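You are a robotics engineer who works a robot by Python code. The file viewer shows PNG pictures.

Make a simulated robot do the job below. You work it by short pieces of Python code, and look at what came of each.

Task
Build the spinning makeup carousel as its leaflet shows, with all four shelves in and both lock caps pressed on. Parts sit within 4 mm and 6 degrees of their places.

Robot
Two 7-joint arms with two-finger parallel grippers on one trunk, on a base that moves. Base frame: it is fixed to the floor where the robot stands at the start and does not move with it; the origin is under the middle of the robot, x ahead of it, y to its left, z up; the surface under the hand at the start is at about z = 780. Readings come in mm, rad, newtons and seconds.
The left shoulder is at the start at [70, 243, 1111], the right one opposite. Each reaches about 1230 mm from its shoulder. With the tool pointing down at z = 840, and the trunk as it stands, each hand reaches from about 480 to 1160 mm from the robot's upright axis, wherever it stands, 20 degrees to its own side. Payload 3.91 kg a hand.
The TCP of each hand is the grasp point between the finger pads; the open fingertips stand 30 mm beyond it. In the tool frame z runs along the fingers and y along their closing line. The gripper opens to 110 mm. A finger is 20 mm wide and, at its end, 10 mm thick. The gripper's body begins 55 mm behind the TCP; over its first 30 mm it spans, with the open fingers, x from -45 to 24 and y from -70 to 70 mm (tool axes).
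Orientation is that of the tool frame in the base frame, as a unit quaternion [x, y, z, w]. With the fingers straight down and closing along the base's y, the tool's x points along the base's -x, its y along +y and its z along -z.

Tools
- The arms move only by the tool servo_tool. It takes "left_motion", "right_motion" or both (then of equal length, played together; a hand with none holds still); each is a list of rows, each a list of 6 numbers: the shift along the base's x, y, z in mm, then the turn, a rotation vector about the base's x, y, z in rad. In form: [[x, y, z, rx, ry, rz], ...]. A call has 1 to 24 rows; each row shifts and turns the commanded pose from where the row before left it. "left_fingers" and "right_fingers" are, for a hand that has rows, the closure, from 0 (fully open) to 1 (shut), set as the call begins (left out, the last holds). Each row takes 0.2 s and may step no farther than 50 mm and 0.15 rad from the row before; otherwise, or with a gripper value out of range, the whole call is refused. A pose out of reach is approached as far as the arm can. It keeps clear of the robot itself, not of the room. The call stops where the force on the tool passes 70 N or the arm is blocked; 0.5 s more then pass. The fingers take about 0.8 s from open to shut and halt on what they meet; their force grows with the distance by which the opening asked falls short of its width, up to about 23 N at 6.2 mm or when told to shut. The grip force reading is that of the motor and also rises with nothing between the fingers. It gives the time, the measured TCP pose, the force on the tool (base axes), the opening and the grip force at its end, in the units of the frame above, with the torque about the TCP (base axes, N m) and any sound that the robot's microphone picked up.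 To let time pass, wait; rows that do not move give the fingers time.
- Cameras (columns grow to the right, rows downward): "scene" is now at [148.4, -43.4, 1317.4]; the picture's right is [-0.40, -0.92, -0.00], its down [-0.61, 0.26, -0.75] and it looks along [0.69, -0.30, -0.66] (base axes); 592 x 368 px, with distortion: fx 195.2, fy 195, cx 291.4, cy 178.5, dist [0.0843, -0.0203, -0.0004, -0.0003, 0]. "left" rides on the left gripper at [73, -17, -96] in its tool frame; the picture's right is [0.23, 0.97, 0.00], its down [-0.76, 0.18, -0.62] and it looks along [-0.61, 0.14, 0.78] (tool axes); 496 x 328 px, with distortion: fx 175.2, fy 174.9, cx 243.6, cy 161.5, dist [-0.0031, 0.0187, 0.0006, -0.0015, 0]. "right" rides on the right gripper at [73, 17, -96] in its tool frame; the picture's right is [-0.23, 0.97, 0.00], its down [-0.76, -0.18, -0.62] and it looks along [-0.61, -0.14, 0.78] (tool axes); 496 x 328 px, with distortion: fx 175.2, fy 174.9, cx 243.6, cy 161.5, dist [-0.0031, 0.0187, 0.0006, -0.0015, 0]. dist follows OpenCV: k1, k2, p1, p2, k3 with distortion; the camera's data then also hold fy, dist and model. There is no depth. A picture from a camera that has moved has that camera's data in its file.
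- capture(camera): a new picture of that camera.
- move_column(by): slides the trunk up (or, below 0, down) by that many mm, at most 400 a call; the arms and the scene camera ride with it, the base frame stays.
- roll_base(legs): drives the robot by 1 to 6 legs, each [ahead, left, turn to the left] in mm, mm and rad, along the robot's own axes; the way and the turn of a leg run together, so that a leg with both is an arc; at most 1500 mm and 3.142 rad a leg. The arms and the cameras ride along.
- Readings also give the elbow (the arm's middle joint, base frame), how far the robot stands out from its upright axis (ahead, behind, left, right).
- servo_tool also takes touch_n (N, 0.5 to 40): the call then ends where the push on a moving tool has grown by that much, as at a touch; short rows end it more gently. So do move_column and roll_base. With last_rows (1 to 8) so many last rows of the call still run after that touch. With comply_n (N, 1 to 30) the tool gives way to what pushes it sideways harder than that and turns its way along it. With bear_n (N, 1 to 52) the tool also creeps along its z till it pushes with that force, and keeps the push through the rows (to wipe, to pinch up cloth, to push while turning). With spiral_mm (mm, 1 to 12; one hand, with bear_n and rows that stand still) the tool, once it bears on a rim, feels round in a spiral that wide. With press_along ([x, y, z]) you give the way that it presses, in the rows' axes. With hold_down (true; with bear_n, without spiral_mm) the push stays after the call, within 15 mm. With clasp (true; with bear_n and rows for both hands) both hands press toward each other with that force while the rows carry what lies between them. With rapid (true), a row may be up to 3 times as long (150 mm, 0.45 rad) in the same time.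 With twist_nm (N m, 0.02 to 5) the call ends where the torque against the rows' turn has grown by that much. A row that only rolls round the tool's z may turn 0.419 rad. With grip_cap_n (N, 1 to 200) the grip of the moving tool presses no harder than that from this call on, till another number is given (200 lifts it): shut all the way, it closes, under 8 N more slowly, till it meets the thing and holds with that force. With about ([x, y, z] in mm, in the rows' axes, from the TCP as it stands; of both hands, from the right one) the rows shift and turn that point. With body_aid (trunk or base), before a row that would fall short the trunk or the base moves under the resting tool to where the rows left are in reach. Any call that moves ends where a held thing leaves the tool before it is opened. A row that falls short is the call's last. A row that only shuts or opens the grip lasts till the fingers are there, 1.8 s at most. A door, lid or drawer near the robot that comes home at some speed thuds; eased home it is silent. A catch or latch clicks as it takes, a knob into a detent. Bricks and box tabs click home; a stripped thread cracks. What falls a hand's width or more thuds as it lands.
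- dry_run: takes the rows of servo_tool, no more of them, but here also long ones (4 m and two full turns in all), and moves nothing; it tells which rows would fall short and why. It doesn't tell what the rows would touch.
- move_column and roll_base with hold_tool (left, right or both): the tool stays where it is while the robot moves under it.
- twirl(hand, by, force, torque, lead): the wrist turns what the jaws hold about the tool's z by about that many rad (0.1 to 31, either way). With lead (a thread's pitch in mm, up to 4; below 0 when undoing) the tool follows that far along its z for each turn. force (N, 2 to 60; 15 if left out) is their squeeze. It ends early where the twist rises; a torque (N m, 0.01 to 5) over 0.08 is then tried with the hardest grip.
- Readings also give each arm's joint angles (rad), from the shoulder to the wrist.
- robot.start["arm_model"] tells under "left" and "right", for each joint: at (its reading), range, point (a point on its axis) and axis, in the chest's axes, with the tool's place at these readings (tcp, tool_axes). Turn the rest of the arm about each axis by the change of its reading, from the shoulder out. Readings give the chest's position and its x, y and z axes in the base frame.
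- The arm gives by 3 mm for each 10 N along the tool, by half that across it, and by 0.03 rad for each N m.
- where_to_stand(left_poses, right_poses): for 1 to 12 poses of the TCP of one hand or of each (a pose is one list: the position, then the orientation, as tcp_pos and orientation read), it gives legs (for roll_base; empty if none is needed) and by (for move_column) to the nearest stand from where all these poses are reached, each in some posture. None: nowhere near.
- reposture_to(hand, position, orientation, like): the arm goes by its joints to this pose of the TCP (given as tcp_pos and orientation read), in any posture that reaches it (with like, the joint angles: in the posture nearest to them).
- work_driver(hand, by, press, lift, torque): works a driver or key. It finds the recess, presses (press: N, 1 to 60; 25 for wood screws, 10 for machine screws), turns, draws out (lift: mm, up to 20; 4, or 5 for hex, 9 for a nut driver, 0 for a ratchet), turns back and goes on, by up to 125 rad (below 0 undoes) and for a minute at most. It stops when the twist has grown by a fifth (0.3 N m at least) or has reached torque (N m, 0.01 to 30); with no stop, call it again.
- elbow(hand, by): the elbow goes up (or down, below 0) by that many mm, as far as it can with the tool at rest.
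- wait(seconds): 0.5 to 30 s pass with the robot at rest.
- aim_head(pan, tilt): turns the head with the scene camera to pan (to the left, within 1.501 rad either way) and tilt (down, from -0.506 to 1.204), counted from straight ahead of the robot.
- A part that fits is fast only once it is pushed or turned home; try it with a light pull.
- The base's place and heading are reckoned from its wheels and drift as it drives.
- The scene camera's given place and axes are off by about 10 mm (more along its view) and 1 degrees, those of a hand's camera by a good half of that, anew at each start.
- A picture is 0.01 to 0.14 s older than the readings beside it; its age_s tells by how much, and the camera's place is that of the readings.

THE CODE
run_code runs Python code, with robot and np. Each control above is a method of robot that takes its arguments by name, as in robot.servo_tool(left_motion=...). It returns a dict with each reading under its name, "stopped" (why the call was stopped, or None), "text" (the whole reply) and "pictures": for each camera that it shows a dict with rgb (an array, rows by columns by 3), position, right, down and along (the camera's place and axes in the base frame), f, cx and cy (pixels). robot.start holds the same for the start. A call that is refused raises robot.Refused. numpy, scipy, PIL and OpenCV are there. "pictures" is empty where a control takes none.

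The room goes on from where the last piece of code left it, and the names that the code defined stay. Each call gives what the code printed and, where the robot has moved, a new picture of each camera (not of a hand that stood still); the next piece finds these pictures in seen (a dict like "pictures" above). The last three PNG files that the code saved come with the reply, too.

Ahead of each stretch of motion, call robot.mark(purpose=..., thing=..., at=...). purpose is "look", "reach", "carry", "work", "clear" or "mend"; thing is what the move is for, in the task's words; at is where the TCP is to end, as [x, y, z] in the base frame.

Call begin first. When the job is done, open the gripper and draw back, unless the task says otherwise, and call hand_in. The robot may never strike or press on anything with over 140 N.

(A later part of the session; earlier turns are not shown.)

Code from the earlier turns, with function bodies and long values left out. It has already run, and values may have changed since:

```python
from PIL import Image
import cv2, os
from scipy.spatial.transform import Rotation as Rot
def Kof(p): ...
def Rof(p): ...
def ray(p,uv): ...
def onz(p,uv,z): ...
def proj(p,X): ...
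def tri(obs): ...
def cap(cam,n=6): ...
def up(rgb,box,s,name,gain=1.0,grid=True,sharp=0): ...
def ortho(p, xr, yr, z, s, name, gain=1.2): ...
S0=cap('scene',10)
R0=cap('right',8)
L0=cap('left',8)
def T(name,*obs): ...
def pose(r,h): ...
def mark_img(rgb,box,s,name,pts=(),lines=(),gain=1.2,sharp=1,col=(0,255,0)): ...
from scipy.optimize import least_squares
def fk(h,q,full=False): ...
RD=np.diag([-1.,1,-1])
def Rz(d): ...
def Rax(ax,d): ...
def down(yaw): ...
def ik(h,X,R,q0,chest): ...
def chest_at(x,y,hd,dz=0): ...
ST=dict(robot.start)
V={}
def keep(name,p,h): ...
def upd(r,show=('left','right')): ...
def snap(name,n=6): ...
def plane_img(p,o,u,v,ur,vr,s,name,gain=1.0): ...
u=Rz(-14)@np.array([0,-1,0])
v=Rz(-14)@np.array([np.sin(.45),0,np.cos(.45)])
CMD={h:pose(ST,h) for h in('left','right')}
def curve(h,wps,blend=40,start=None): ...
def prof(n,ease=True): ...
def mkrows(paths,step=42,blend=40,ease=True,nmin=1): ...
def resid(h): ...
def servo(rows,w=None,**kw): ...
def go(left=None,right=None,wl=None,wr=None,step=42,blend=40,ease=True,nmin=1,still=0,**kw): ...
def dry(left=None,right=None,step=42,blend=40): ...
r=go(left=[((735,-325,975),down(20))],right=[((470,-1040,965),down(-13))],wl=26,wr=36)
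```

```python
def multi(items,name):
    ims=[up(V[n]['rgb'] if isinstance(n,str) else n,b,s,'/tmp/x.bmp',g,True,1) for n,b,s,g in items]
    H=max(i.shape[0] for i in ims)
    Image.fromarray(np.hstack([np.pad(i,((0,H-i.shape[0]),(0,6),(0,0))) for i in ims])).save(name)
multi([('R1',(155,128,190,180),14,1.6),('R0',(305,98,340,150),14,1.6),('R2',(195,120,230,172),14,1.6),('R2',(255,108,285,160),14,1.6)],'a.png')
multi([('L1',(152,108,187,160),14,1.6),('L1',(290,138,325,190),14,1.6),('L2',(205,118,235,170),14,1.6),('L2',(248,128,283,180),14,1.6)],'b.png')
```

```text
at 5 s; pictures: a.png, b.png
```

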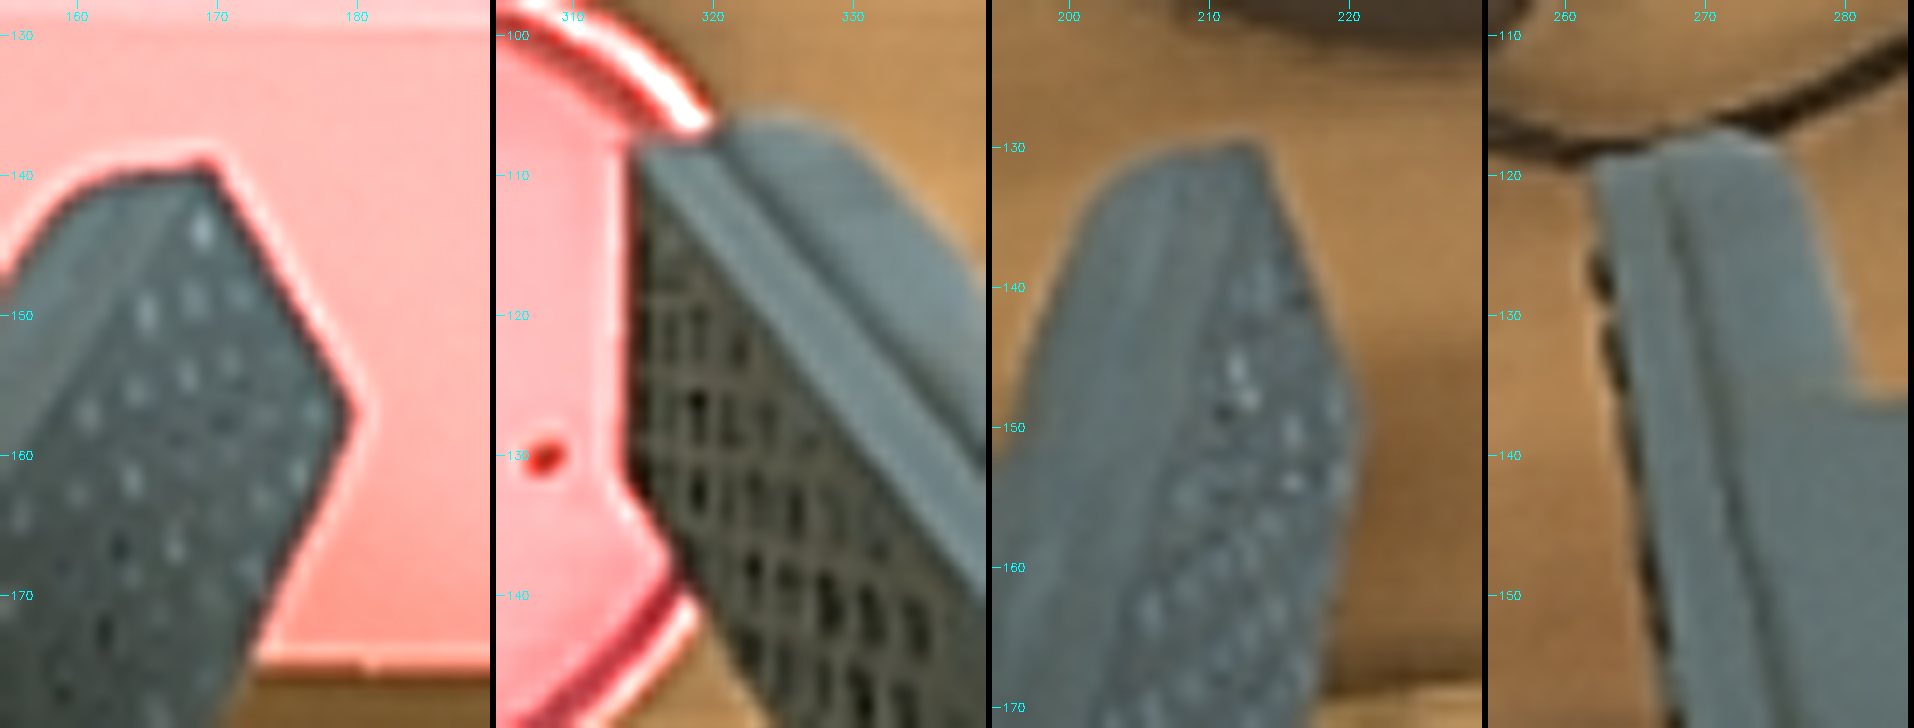

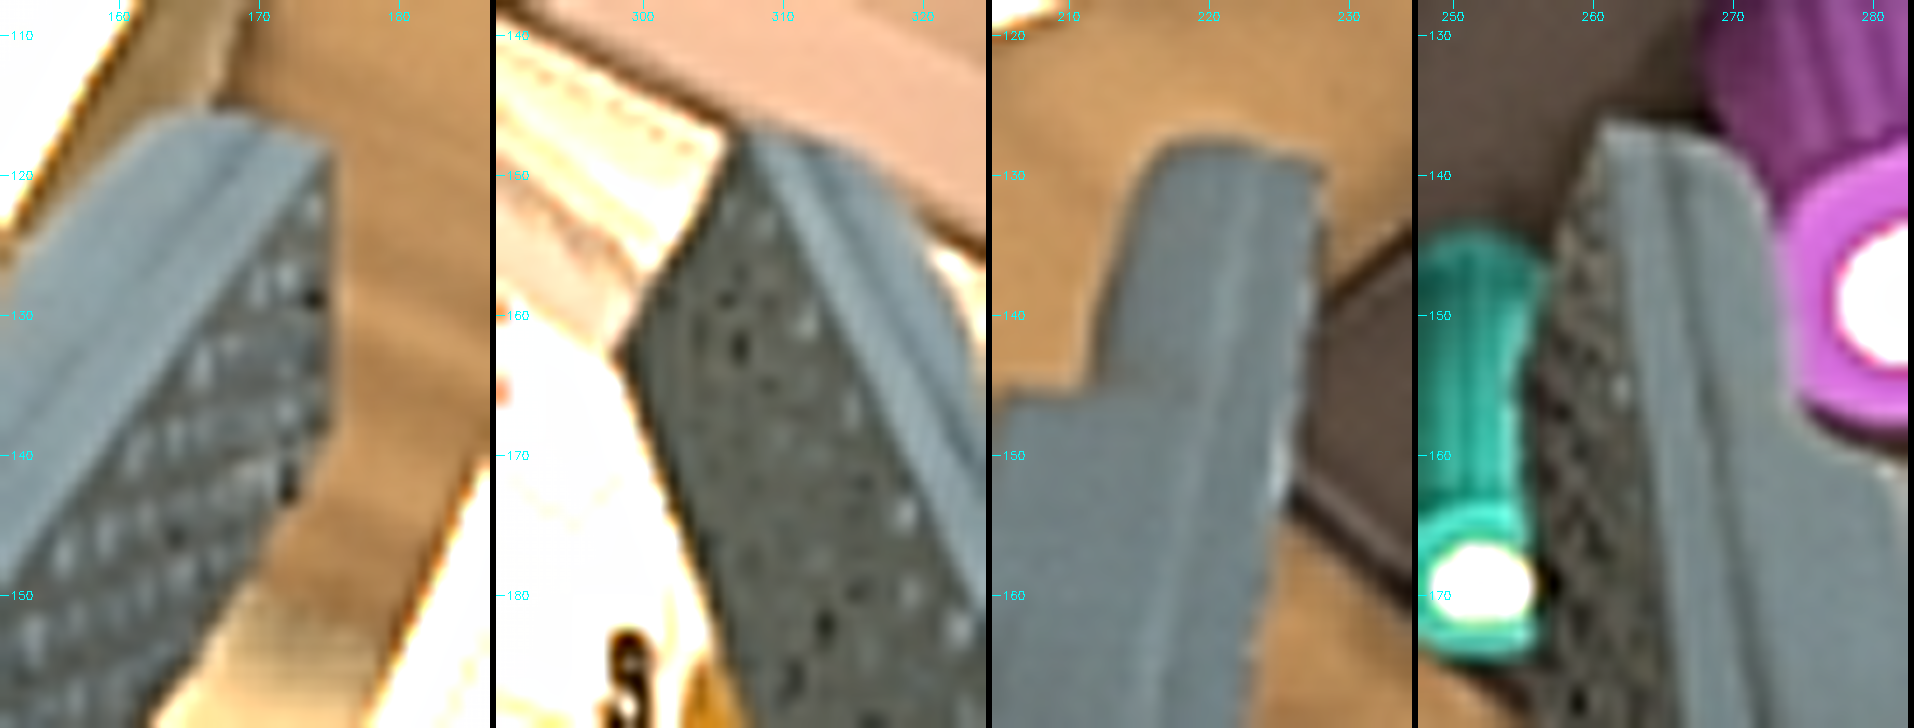

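```python
def orth(M): u,s,vt=np.linalg.svd(M); return u@vt
NOM={'right':(np.array([73,17,-96.]),orth(np.array([[-0.2259,0.9742,0],[-0.7622,-0.1768,-0.6227],[-0.6067,-0.1407,0.7825]]))),
     'left':(np.array([73,-17,-96.]),orth(np.array([[0.2259,0.9742,0],[-0.7622,0.1768,-0.6227],[-0.6067,0.1407,0.7825]])))}
HE={'right':np.zeros(6),'left':np.zeros(6),'scene':np.zeros(6)}; DV={}
def rv(d): return Rot.from_rotvec(np.radians(d)).as_matrix()
def tool0(p):
    h=p['h']; R2=orth(Rof(p)).T@NOM[h][1]; R=orth(R2+p['R']); t2=p['position']-R@NOM[h][0]
    return (t2+p['t'])/2,R
def toolpose(n,dv=None):
    p=V[n]
    if 't0' not in p: p['t0']=tool0(p)
    t,R=p['t0']; dv=DV.get(n,np.zeros(6)) if dv is None else dv
    return t+dv[:3],rv(dv[3:])@R
def mk(p,pos,Rc):
    q=dict(p); q['position']=pos; q['right'],q['down'],q['along']=Rc; return q
def camtool(n,he=None):
    p=V[n]; h=p['h']; he=HE[h] if he is None else he
    return mk(p,NOM[h][0]+he[:3],NOM[h][1]@rv(he[3:]).T)
def cam(n,he=None,dv=None):
    p=V[n]; h=p['h']; he=HE[h] if he is None else he
    if h=='scene':
        dv=DV.get(n,np.zeros(6)) if dv is None else dv
        Rc=orth(Rof(p)); return mk(p,p['position']+Rc.T@he[:3]+dv[:3],rv(he[3:])@Rc@rv(dv[3:]).T)
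    t,R=toolpose(n,dv); c=camtool(n,he); return mk(p,t+R@c['position'],Rof(c)@R.T)
FING=[('R0',1,-1,(169.6,138.7)),('R0',-1,-1,(180.2,157.0)),('R0',1,1,(314,107.8)),('R0',-1,1,(313.7,131.8)),
('R2',1,-1,(213.3,129.4)),('R2',-1,-1,(221.3,148.5)),('R2',1,1,(261.7,118.7)),
('L1',1,-1,(175.3,117.9)),('L1',-1,-1,(175.3,138.5)),('L1',1,1,(307,146.3)),('L1',-1,1,(298.3,162.8)),('L2',1,-1,(228.5,129)),('L2',1,1,(260.6,136.1)),('L2',-1,1,(255,154.5))]
def f(x):
    he={'R':x[:6],'L':x[6:12]}
    return np.r_[np.concatenate([(proj(camtool(n,he[n[0]]),[sx*x[12],sy*V[n]['w']/2,30])[0]-uv)/.3 for n,sx,sy,uv in FING]),x[:3]/6,x[3:6]/.5,x[6:9]/6,x[9:12]/.5]
s=least_squares(f,np.r_[np.zeros(12),10]); print(s.x,(s.fun[:28]*.3)); print(np.sqrt(np.diag(np.linalg.inv(s.jac.T@s.jac))))
HE['right']=s.x[:6];HE['left']=s.x[6:12]; PADA=s.x[12]
def blob(n,uv,r=3,sign=-1,ch=None):
    im=V[n]['rgb'].mean(2) if ch is None else V[n]['rgb']@np.array(ch,float); c=np.array(uv,float)
    for it in range(5):
        g=np.arange(-r,r+.01,.25); X,Y=np.meshgrid(g,g); m=np.hypot(X,Y)
        a=sign*cv2.remap(im.astype(np.float32),(X+c[0]).astype(np.float32),(Y+c[1]).astype(np.float32),cv2.INTER_CUBIC)
        bg=np.median(a[(m>r*.85)&(m<=r)]); w=np.clip(a-bg-.35*(a[m<=r].max()-bg),0,None)*(m<=r); w=np.minimum(w,w.max()*.5)
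        c=c+np.array([(w*X).sum(),(w*Y).sum()])/w.sum()
    return c
def B(n,uv,r=3,sign=-1): return (n,blob(n,uv,r,sign))
OBS={
'whole':[B('R0',(375.3,131.5),5),B('L2',(177.7,62),8),B('S0',(312.7,163.3))],
'pholeR':[B('R0',(262.1,129)),B('R1',(407.3,89.7),4),B('S0',(369.2,158.8),2)],
'pholeL':[B('R0',(308.1,130.2)),B('S0',(346.2,160.5),2)],
'rackscrew':[B('R0',(208,91.2),3,1),B('R1',(305.2,36.3),3,1),B('R2',(456,61),5,1)],
'air':[B('R0',(85,153),4),B('R1',(152,115.6),3.5),B('R2',(257,184.5),4)],
'power':[B('R0',(114.2,153.5),2.5),B('R1',(184.5,116.3),2.5)],
'in':[B('R0',(49.2,152.2),4),B('R1',(112.5,114.5),3.5),B('R2',(216.5,190),4)],
'out':[B('R0',(24.6,152),4),B('R1',(87.3,113.7),3.5)],
'pivot':[('R0',(29.3,62.2)),('R2',(221.9,83.4)),B('S0',(480.6,164),3,1),B('S1',(460,184),4,1)],
'leafBL':[('S0',(292.7,152.5)),('L0',(88.3,80.3)),('L1',(176,80.7)),('L2',(177.8,138.2))],
'leafgrid':[('L0',(52.3,109.3)),('L1',(153.2,110)),('L2',(140.8,177.7))],
'leafgrid2':[('L0',(80,80.3)),('L1',(170.5,81)),('L2',(171.3,137.8))],
'rollG':[B('L0',(132,77),6,1),B('L1',(235.3,76.2),5,1),B('L2',(251.8,169),5,1)],
'rollP':[B('L0',(134,41),8,1),B('L1',(252.3,40.3),8,1),B('L2',(283.6,148.3),8,1)],
'rollK':[B('L0',(171,95),6,1),B('L1',(267.3,94.5),6,1),B('L2',(307.2,174.3),6,1)],
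'rollK2':[B('L1',(286.5,63.3),6,1),B('L0',(180,63),7,1)],
'pinkNT':[('R0',(210,140)),('R1',(389.3,56.3)),('S0',(416.3,128.7))],
'rackL':[('R0',(226.5,87)),('R1',(328.2,30.3))],
'rackR':[('R0',(189,86)),('R1',(283.6,29.7)),('R2',(419,62))],
}
def TT(k,obs=None):
    X,e=tri([(cam(n),uv) for n,uv in (obs or OBS[k])]); print(k,X,np.array(e).tolist()); return X
for k in OBS: TT(k)
```

```text
[-7.11  2.32  7.89  0.57 -0.11  0.2   3.73  0.51 -0.02  0.37  0.3  -0.31  9.38] [-0.35 -0.21 -0.17  0.01  0.03  0.12 -0.05 -0.45  0.72 -0.36  0.33  0.52 -0.48  0.38 -0.11  0.   -0.01  0.04  0.42 -0.13 -0.06  0.02  0.68  0.42
 -0.23 -0.01 -0.74 -0.39]
[0.95 0.83 0.6  0.3  0.45 0.18 1.02 0.95 0.69 0.31 0.45 0.2  0.08]
whole [ 759.87 -420.3   777.34] [[1.2, 0.6], [0.7, 3.8], [1.4, 0.9]]
pholeR [ 670.64 -653.71  825.55] [[16.4, 0.3], [-21.3, -7.8], [2.7, -5.0]]
pholeL [ 727.97 -576.06  768.49] [[0.9, 1.8], [0.6, 0.9]]
rackscrew [ 573.81 -780.73  785.67] [[0.3, 0.4], [-0.6, -0.2], [0.8, -0.5]]
air [  628.97 -1088.4    832.48] [[0.5, 0.3], [-0.5, -0.5], [0.0, 0.2]]
power [  644.61 -1025.99   833.62] [[0.4, 0.4], [-0.3, -0.6]]
in [  610.83 -1165.08   829.71] [[0.7, 0.2], [-0.8, -0.3], [0.2, 0.0]]
out [  598.27 -1208.9    831.97] [[0.7, 0.4], [-0.6, -0.5]]
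pivot [  464.7  -1065.63   785.17] [[11.1, 3.6], [2.4, 2.1], [2.5, 0.0], [2.8, -0.0]]
leafBL [ 878.59 -373.87  780.97] [[1.5, -0.0], [0.4, 1.2], [1.5, 0.4], [1.5, 1.0]]
leafgrid [ 920.65 -397.6   863.82] [[-0.3, 0.8], [0.3, -0.5], [0.1, -0.4]]
leafgrid2 [ 879.53 -387.42  786.56] [[-0.0, 0.5], [0.2, -0.4], [-0.1, -0.2]]
rollG [ 822.23 -246.16  843.05] [[0.1, 0.7], [0.1, -0.6], [-0.0, -0.1]]
rollP [ 759.47 -229.68  843.65] [[0.1, 0.7], [0.1, -0.6], [0.0, -0.1]]
rollK [ 815.67 -168.79  856.11] [[1.0, -9.5], [7.8, -10.8], [-17.6, 15.2]]
rollK2 [ 778.02 -158.36  844.45] [[0.1, -0.6], [0.1, 0.6]]
pinkNT [ 591.09 -748.55  959.63] [[4.4, 0.4], [-3.2, 2.8], [1.8, -0.0]]
rackL [ 574.96 -742.13  784.32] [[0.2, 0.4], [-0.1, -0.5]]
rackR [ 556.69 -816.01  780.91] [[0.5, 0.3], [-1.0, -0.0], [1.1, -0.7]]
at 5 s; pictures: none, as the robot has not moved
```

```python
OBS['pholeL'].append(OBS['pholeR'].pop(1)); OBS['rollK2'].append(OBS['rollK'].pop(2))
from scipy.sparse import lil_matrix
PT={}
def BA(verbose=True):
    global PADA
    views=sorted({n for o in OBS.values() for n,_ in o}); ks=list(OBS)
    for k in ks:
        if k not in PT: PT[k]=tri([(cam(n),uv) for n,uv in OBS[k]])[0]
    hs=['right','left','scene']; nv=len(views)
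    x0=np.r_[np.concatenate([HE[h] for h in hs]),PADA,np.zeros(3),np.zeros(6*nv),np.concatenate([PT[k] for k in ks])]
    byv={n:[(i,uv) for i,k in enumerate(ks) for m,uv in OBS[k] if m==n] for n in views}
    def dvof(x,j,n):
        dv=x[22+6*j:28+6*j].copy()
        if n[1:]=='0':
            t=V[n]['position']; dv+=np.r_[x[19]-np.radians(x[21])*t[1],x[20]+np.radians(x[21])*t[0],0,0,0,x[21]]
        return dv
    def f(x):
        he={h:x[6*i:6*i+6] for i,h in enumerate(hs)}; X=x[22+6*nv:].reshape(-1,3); out=[]
        for j,n in enumerate(views):
            c=cam(n,he[V[n]['h']],dvof(x,j,n)); ii=[i for i,_ in byv[n]]
            out.append(((proj(c,X[ii])-np.array([uv for _,uv in byv[n]]))/.35).ravel())
            out.append(x[22+6*j:28+6*j]/np.array([1,1,.7,.1,.1,.1]))
        out+= [(proj(camtool(n,he[V[n]['h']]),[sx*x[18],sy*V[n]['w']/2,30])[0]-uv)/.4 for n,sx,sy,uv in FING]
        out+=[x[:18]/np.array([6,6,6,.5,.5,.5]*2+[10,10,15,1,1,1]),x[19:22]/np.array([3,3,.2])]
        return np.concatenate(out)
    s=least_squares(f,x0,loss='soft_l1',f_scale=1.5,max_nfev=25); x=s.x
    for i,h in enumerate(hs): HE[h]=x[6*i:6*i+6]
    PADA=x[18]
    for j,n in enumerate(views): DV[n]=dvof(x,j,n)
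    for i,k in enumerate(ks): PT[k]=x[22+6*nv+3*i:25+6*nv+3*i]
    sd=np.sqrt(np.diag(np.linalg.pinv(s.jac.T@s.jac)))
    print(HE,'sd',sd[:18],'odo',x[19:22]); 
    if verbose:
        for n in views: print(n,DV[n])
        for k in ks: print(k,PT[k],[(n,(proj(cam(n),PT[k])[0]-uv).round(1).tolist()) for n,uv in OBS[k]])
BA()
ortho(cam('L2'),(650,860),(-530,-310),795,5,'a.png',1.0)
ortho(cam('R2'),(370,540),(-1160,-980),795,5,'b.png',1.6)
```

```text
{'right': array([-6.82,  1.98,  7.88,  0.47, -0.21,  0.11]), 'left': array([ 4.29,  0.82,  0.25,  0.49,  0.05, -0.29]), 'scene': array([ 1.01,  0.47, -2.41,  0.09, -0.72,  0.4 ])} sd [0.63 0.55 0.5  0.19 0.28 0.14 0.79 0.91 0.62 0.28 0.33 0.21 4.8  6.9  5.29 0.45 0.35 0.25] odo [0.8  1.8  0.01]
L0 [ 1.05  1.76  0.39 -0.07 -0.03  0.01]
L1 [-0.36  0.47 -0.24  0.03  0.01  0.05]
L2 [ 0.37 -0.31 -0.14  0.01  0.02 -0.02]
R0 [ 0.92  2.32  0.24 -0.   -0.    0.03]
R1 [ 0.03 -0.38 -0.23 -0.01 -0.02 -0.03]
R2 [-0.09  0.17 -0.01  0.01  0.01  0.03]
S0 [ 0.7   1.84 -0.07  0.02  0.02  0.  ]
S1 [ 0.06 -0.06  0.06 -0.02 -0.01  0.01]
whole [ 755.52 -422.45  781.65] [('R0', [0.1, -0.1]), ('L2', [-0.1, 0.1]), ('S0', [0.1, 0.2])]
pholeR [ 689.03 -685.3   779.05] [('R0', [-0.1, -0.0]), ('S0', [-0.1, -0.0])]
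pholeL [ 717.66 -577.46  778.84] [('R0', [0.1, 0.0]), ('S0', [0.2, 0.2]), ('R1', [-0.0, 0.0])]
rackscrew [ 574.87 -779.11  784.19] [('R0', [-0.1, 0.1]), ('R1', [0.2, -0.1]), ('R2', [-0.1, 0.0])]
air [  631.03 -1088.75   830.51] [('R0', [-0.1, 0.1]), ('R1', [0.2, -0.2]), ('R2', [-0.1, 0.1])]
power [  647.55 -1027.69   829.5 ] [('R0', [0.0, 0.1]), ('R1', [-0.0, -0.1])]
in [  613.   -1166.17   827.42] [('R0', [0.0, -0.0]), ('R1', [-0.2, 0.1]), ('R2', [0.1, -0.1])]
out [  600.5  -1211.04   828.95] [('R0', [-0.0, 0.1]), ('R1', [0.0, -0.1])]
pivot [  459.26 -1064.92   794.72] [('R0', [0.0, -0.2]), ('R2', [0.0, 0.1]), ('S0', [0.0, -0.0]), ('S1', [0.0, -0.1])]
leafBL [ 881.16 -377.83  777.42] [('S0', [-0.0, -0.3]), ('L0', [-0.2, 0.1]), ('L1', [0.3, 0.2]), ('L2', [0.1, -0.4])]
leafgrid [ 922.74 -398.08  863.84] [('L0', [-0.1, 0.2]), ('L1', [0.1, 0.0]), ('L2', [0.1, -0.1])]
leafgrid2 [ 881.4  -387.77  786.64] [('L0', [0.1, -0.1]), ('L1', [0.0, -0.0]), ('L2', [-0.1, 0.1])]
rollG [ 823.82 -246.08  842.66] [('L0', [0.1, 0.0]), ('L1', [-0.1, -0.1]), ('L2', [-0.0, 0.1])]
rollP [ 760.89 -229.55  842.99] [('L0', [0.0, -0.0]), ('L1', [0.0, -0.1]), ('L2', [-0.1, 0.1])]
rollK [ 842.27 -174.47  843.98] [('L0', [-0.0, 0.1]), ('L1', [0.0, -0.1])]
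rollK2 [ 779.58 -158.05  843.36] [('L1', [-0.1, -0.0]), ('L0', [0.1, -0.1]), ('L2', [-0.0, 0.1])]
pinkNT [ 587.83 -749.79  964.49] [('R0', [0.0, 0.1]), ('R1', [-0.0, -0.0]), ('S0', [0.0, -0.0])]
rackL [ 576.64 -740.34  779.83] [('R0', [-0.0, -0.1]), ('R1', [0.0, 0.1])]
rackR [ 557.82 -814.68  778.79] [('R0', [0.1, -0.0]), ('R1', [-0.3, 0.2]), ('R2', [0.1, -0.2])]
at 5 s; pictures: a.png, b.png
```

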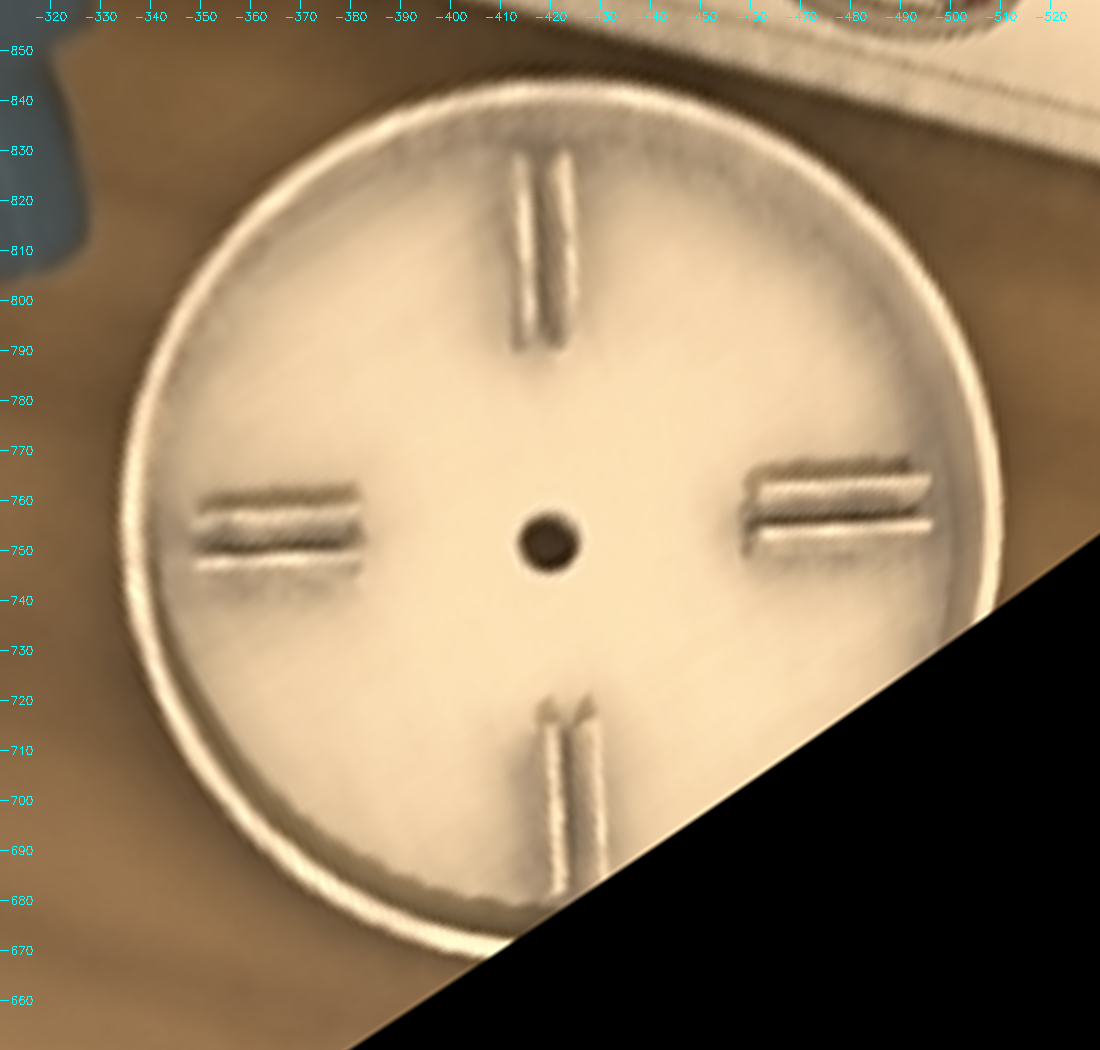

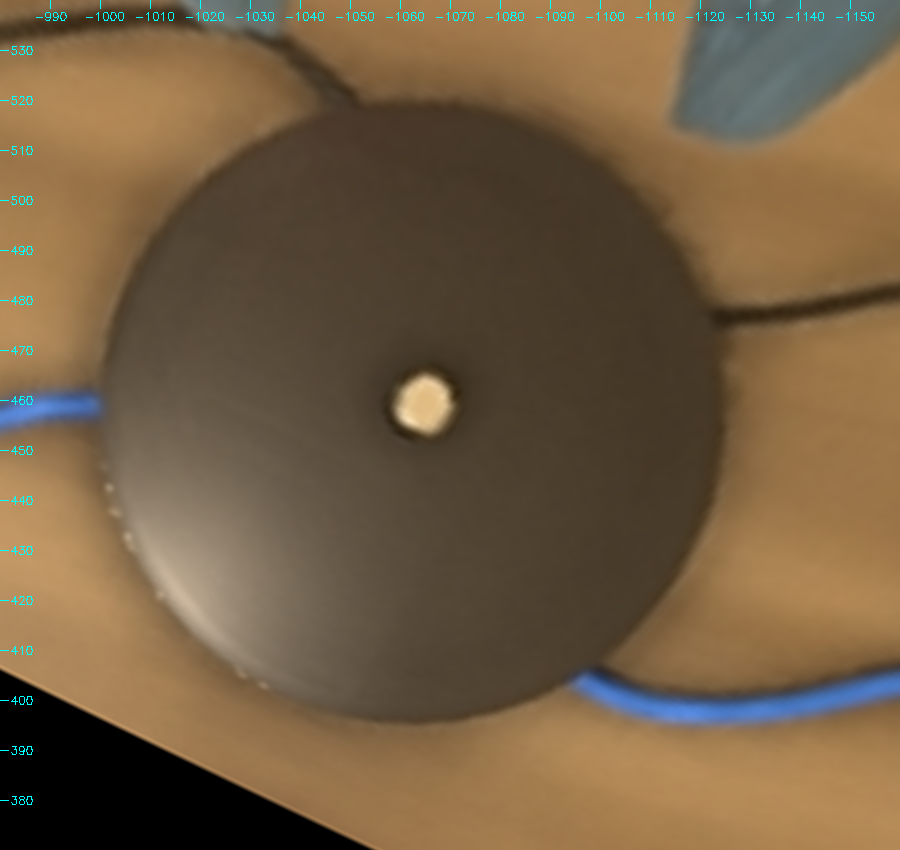

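```python
def samp(im,uv): 
    return cv2.remap(im.astype(np.float32),uv[...,0].astype(np.float32),uv[...,1].astype(np.float32),cv2.INTER_CUBIC,borderMode=cv2.BORDER_REPLICATE)
def circ(c,r,a0=0,a1=360,n=90,R=None):
    a=np.radians(np.linspace(a0,a1,n)); P_=np.c_[r*np.cos(a),r*np.sin(a),0*a]
    return np.array(c)+(P_ if R is None else P_@R.T)
def seg(a,b,n=20): return np.linspace(np.array(a,float),np.array(b,float),n)
GRAY=(1/3,1/3,1/3)
def search(c,X,mode,rng,ch=GRAY,thr=4):
    # mode: 'e' any colour edge, '+'/'-' signed edge along normal, 'r' bright ridge, 'v' dark valley
    uv=proj(c,X); tg=np.gradient(uv,axis=0); tg/=np.linalg.norm(tg,axis=1)[:,None]+1e-9; nr=np.c_[-tg[:,1],tg[:,0]]
    s=np.arange(-rng,rng+.01,.1); P_=uv[:,None]+s[None,:,None]*nr[:,None]
    im=c['rgb'] if mode=='e' else c['rgb']@np.array(ch)
    S=lambda d:sum(samp(im,P_+d*nr[:,None]+k*tg[:,None]) for k in(-.7,0,.7))/3
    if mode in 'e+-':
        g=S(.7)-S(-.7); g=np.linalg.norm(g,axis=2)/1.7 if mode=='e' else (g if mode=='+' else -g)
    else:
        g=(S(-.4)+S(0)+S(.4))/3-(S(1.8)+S(-1.8))/2; g=g if mode=='r' else -g
    i=g.argmax(1); H,W=im.shape[:2]
    ok=(i>0)&(i<len(s)-1)&(g.max(1)>thr)&(uv[:,0]>2)&(uv[:,0]<W-3)&(uv[:,1]>2)&(uv[:,1]<H-3)
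    return uv+s[i,None]*nr,nr,ok
def efit(model,x0,sig,rngs=(3,2,1.3),quiet=False):
    # model(x) -> list of (cam, X, mode[, ch])
    x=np.array(x0,float); x0=x.copy(); sig=np.array(sig,float)
    for rng in rngs:
        M=[search(m[0],m[1],m[2],rng,*m[3:]) for m in model(x)]
        def f(x): return np.r_[np.concatenate([(((proj(m[0],m[1])-e)*nr).sum(1))[ok]/.3 for m,(e,nr,ok) in zip(model(x),M)]),(x-x0)/sig]
        s=least_squares(f,x,loss='soft_l1',f_scale=1.0,max_nfev=30); x=s.x
    r=s.fun[:-len(x)]*.3
    if not quiet: print('fit',x,'sd',np.sqrt(np.diag(np.linalg.pinv(s.jac.T@s.jac))),'n',len(r),'of',sum(len(m[0]) for m in M),'mad',np.median(np.abs(r)).round(2))
    return x
def show(c,curves,box,s,name,gain=1.1,pts=(),col=(0,255,0)):
    return mark_img(c['rgb'],box,s,name,pts=[proj(c,X)[0] for X in pts],lines=[proj(c,X) for X in curves],gain=gain,col=col)
C_={n:cam(n) for n in V}
m=lambda x:[(C_['L2'],circ(x[:3],x[3],-100,165),'r'),(C_['L1'],circ(x[:3],x[3],-60,90,40),'r'),(C_['R0'],circ(x[:3],x[3],50,215,50),'r'),(C_['S1'],circ(x[:3],x[3]),'r')]
WT=efit(m,[755.5,-422.4,797,86],[5,5,8,5])
m=lambda x:[(C_['R0'],circ(x[:3],x[3],130,400),'r'),(C_['R1'],circ(x[:3],x[3],10,170,40),'r'),(C_['S1'],circ(x[:3],x[3]),'r')]
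PK=efit(m,[703.3,-631.4,790,86],[5,5,8,5])
m=lambda x:[(C_['R2'],circ(x[:3],x[3]),'e'),(C_['R0'],circ(x[:3],x[3],-80,-10,30),'e'),(C_['R1'],circ(x[:3],x[3],-110,-30,30),'e'),(C_['S1'],circ(x[:3],x[3],-150,0,30),'e')]
BD=efit(m,[459.3,-1065,783,65],[5,5,8,5])
show(C_['L2'],[circ(WT[:3],WT[3])],(90,0,250,130),8,'a.png')
```

```text
fit [ 755.71 -422.3   795.88   86.1 ] sd [0.08 0.06 0.14 0.06] n 268 of 270 mad 0.2
fit [ 702.13 -631.79  792.4    85.55] sd [0.18 0.13 0.27 0.13] n 208 of 220 mad 0.2
fit [  460.05 -1065.12   783.07    65.62] sd [0.1  0.12 0.35 0.11] n 162 of 180 mad 0.19
at 5 s; pictures: a.png
```

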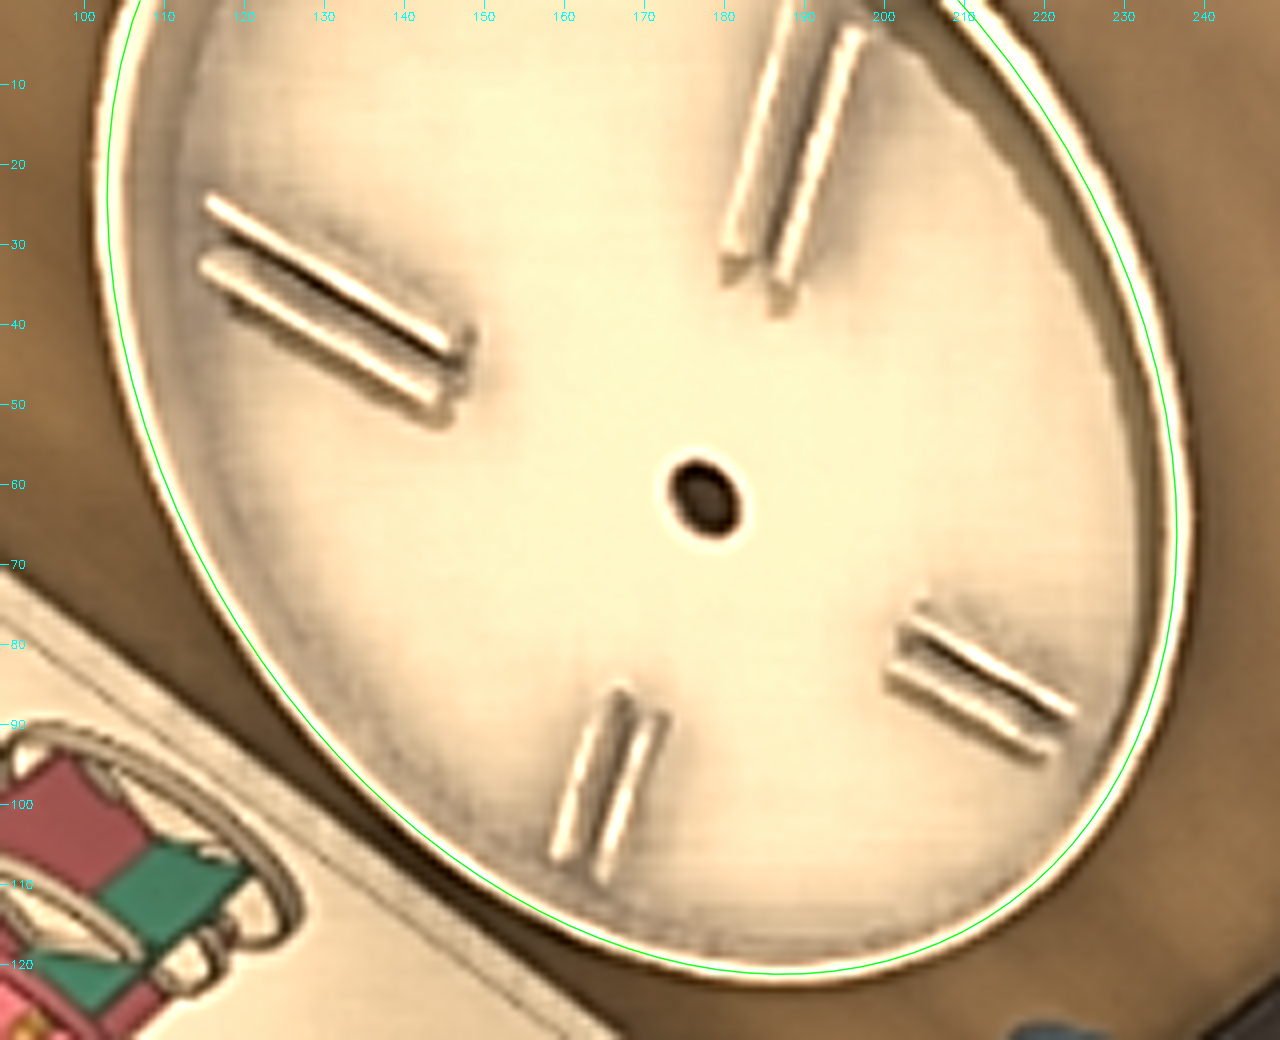

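```python
def sync(n): CMD[V[n]['h']]=toolpose(n)
def pol(r,a): return np.array([r*np.cos(np.radians(a)),r*np.sin(np.radians(a)),0])
def Z(z): return np.array([0,0,z*1.0])
def atz(p,z): return np.array([p[0],p[1],z*1.0])
sync('L2');sync('R2')
GL=atz(WT[:3]+pol(85.8,130),813.5); GR=np.array([459.5,-1065,814.5])
r=go(left=[(GL+Z(60),down(40)),(GL+Z(26),None)],right=[(GR+Z(60),down(-13)),(GR+Z(24),None)])
snap('R3');snap('L3')
c=cam('L3'); show(c,[circ(WT[:3],WT[3]),circ(PT['whole'],6)],(0,0,300,220),6,'a.png',1.0)
c=cam('R3'); show(c,[circ(BD[:3],BD[3]),circ(PT['pivot'],6)],(130,20,360,220),6,'b.png',1.6)
```

```text
{"left joints allow a turn about the tool's z of": [2.094, -4.014], "right joints allow a turn about the tool's z of": [3.491, -2.967]}
t 6.2 left [ 700.2 -356.4  839.8] ypr [39.88 -0.32 -0.12] F [-0.8, 0.6, -0.1] M [0.02, 0.0, 0.0] w 26.0 g 0.1 q [ 1.49  0.25 -1.62  1.81 -1.68  1.52 -0.89]
t 6.2 right [  456.3 -1066.    839.2] ypr [-12.86  -0.13  -0.1 ] F [0.6, -0.3, 0.2] M [0.04, -0.01, -0.01] w 36.0 g 0.1 q [ 0.5   2.02 -1.07  1.79  1.89 -0.99  0.02]
   resid left [-0.36  0.17  0.3 ] [ 0.12 -0.32 -0.12]
   resid right [-3.2 -1.   0.7] [-0.13 -0.1   0.14]
R3 cam in tool [ 72.25  16.22 -96.49]
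L3 cam in tool [ 71.9  -16.56 -95.87]
at 6 s; pictures: scene, right, left, a.png, b.png
```

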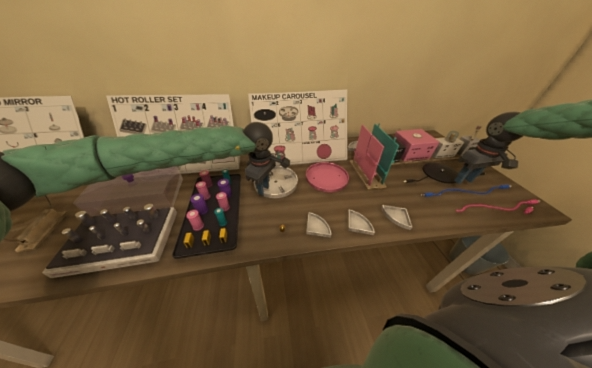

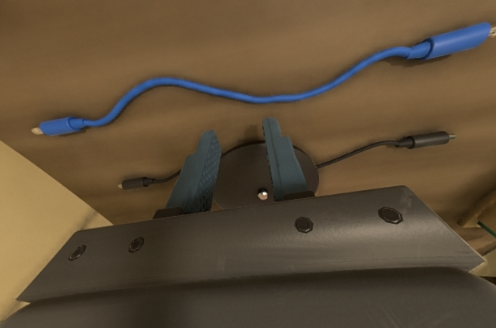

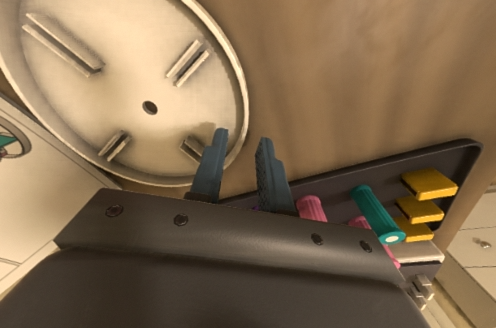

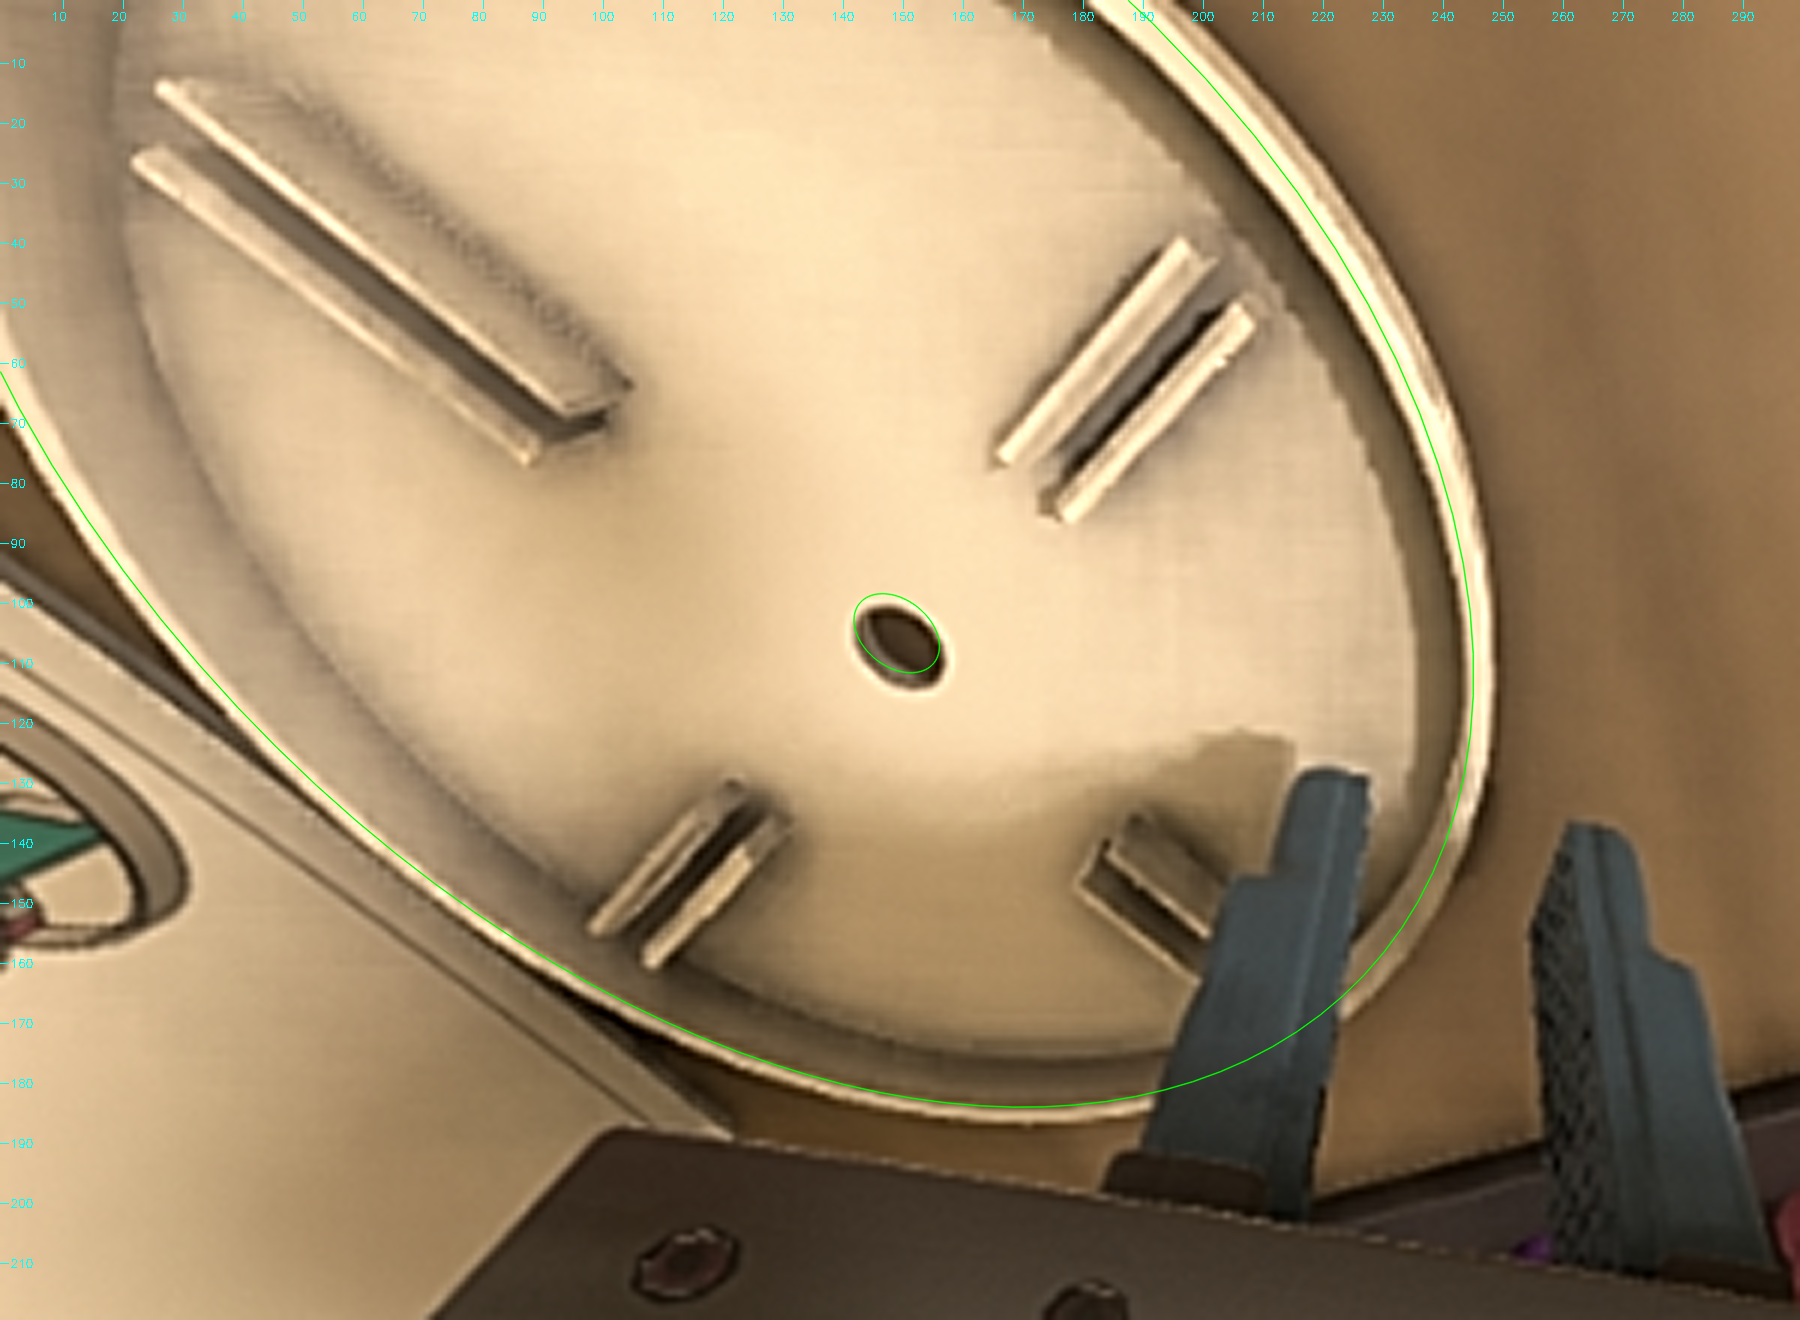

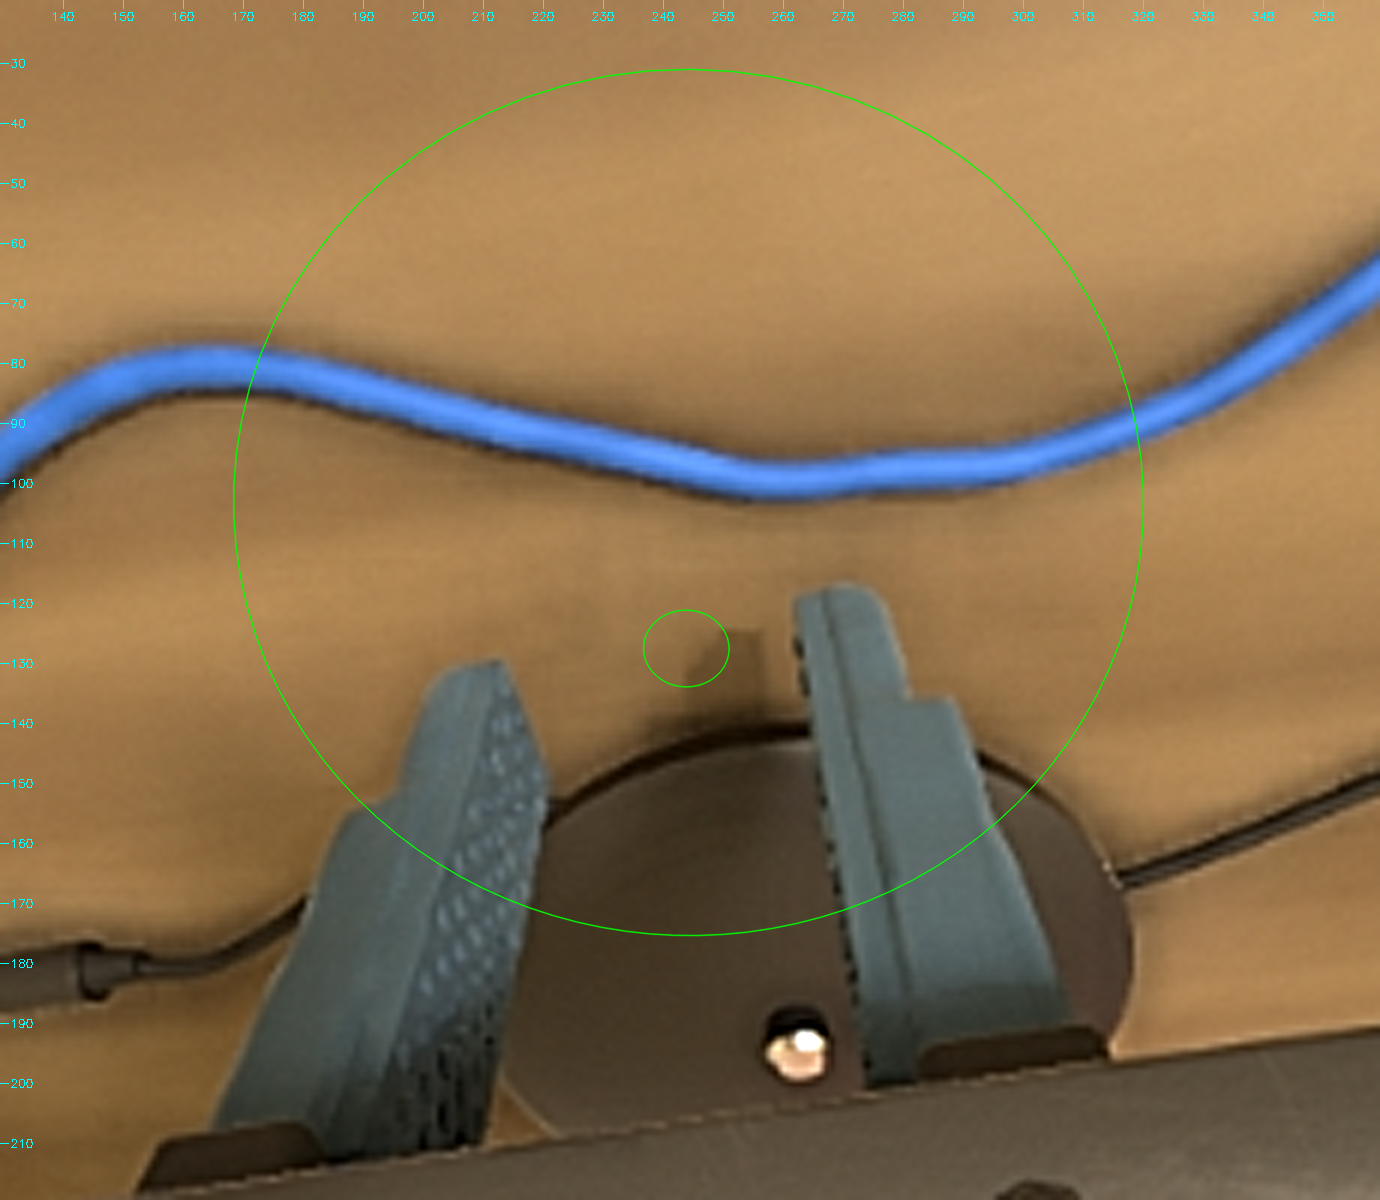

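```python
print(r['text'])
snap('S3'); p=cap('right',3); print('change',np.abs(p['rgb']-V['R3']['rgb'])[140:205,215:320].mean())
c=cam('R3'); print(onz(c,(262.2,195.3),794.7), onz(cam('S3'),(441,171),794.7))
x0=onz(c,(262.2,195.3),794.7)[0]
show(c,[circ(atz(x0,783),65.3),circ(atz(x0,777),65.3),circ(x0,6)],(190,120,340,220),10,'a.png',1.8)
d=np.abs(V['S3']['rgb']-V['S1']['rgb']); up(np.clip(d*3,0,255),(0,60,592,300),3,'b.png')
up(V['S3']['rgb'],(380,110,560,230),8,'c.png',1.7,sharp=1)
```

```text
t: 6.2
left_tcp_pos: [700.2, -356.4, 839.8]
left_orientation: [-0.341, 0.94, 0.0, 0.003]
left_force: [-0.8, 0.6, -0.1]
left_moment: [0.02, 0.0, 0.0]
left_gripper_width: 26.0
left_grip_force: 0.1
left_joint angles: [1.489, 0.251, -1.621, 1.806, -1.677, 1.518, -0.885]
left_elbow: [648.3, 144.5, 1062.7]
right_tcp_pos: [456.3, -1066.0, 839.2]
right_orientation: [0.112, 0.994, -0.001, 0.001]
right_force: [0.6, -0.3, 0.2]
right_moment: [0.04, -0.01, -0.01]
right_gripper_width: 36.0
right_grip_force: 0.1
right_joint angles: [0.497, 2.018, -1.072, 1.792, 1.887, -0.99, 0.024]
right_elbow: [36.6, -940.4, 1295.6]
left joints allow a turn about the tool's z of: [2.094, -4.014]
right joints allow a turn about the tool's z of: [3.491, -2.967]
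trunk travel left (down, up): [-556.0, 384.0]
robot x, y, heading: [49.9, -195.0, 0.0]
stands out: [711.0, 270.0, 402.0, 931.0]
chest position: [56.3, -201.2, 1107.3]
chest axes: [[1.0, 0.0004, -0.0068], [-0.0004, 1.0, 0.0053], [0.0068, -0.0053, 1.0]]
head pan, tilt: [-0.408, 0.714]
change 1.1893935693935695
[[  546.52 -1084.07   794.7 ]] [[  536.57 -1069.1    794.7 ]]
at 6 s; pictures: a.png, b.png, c.png
```

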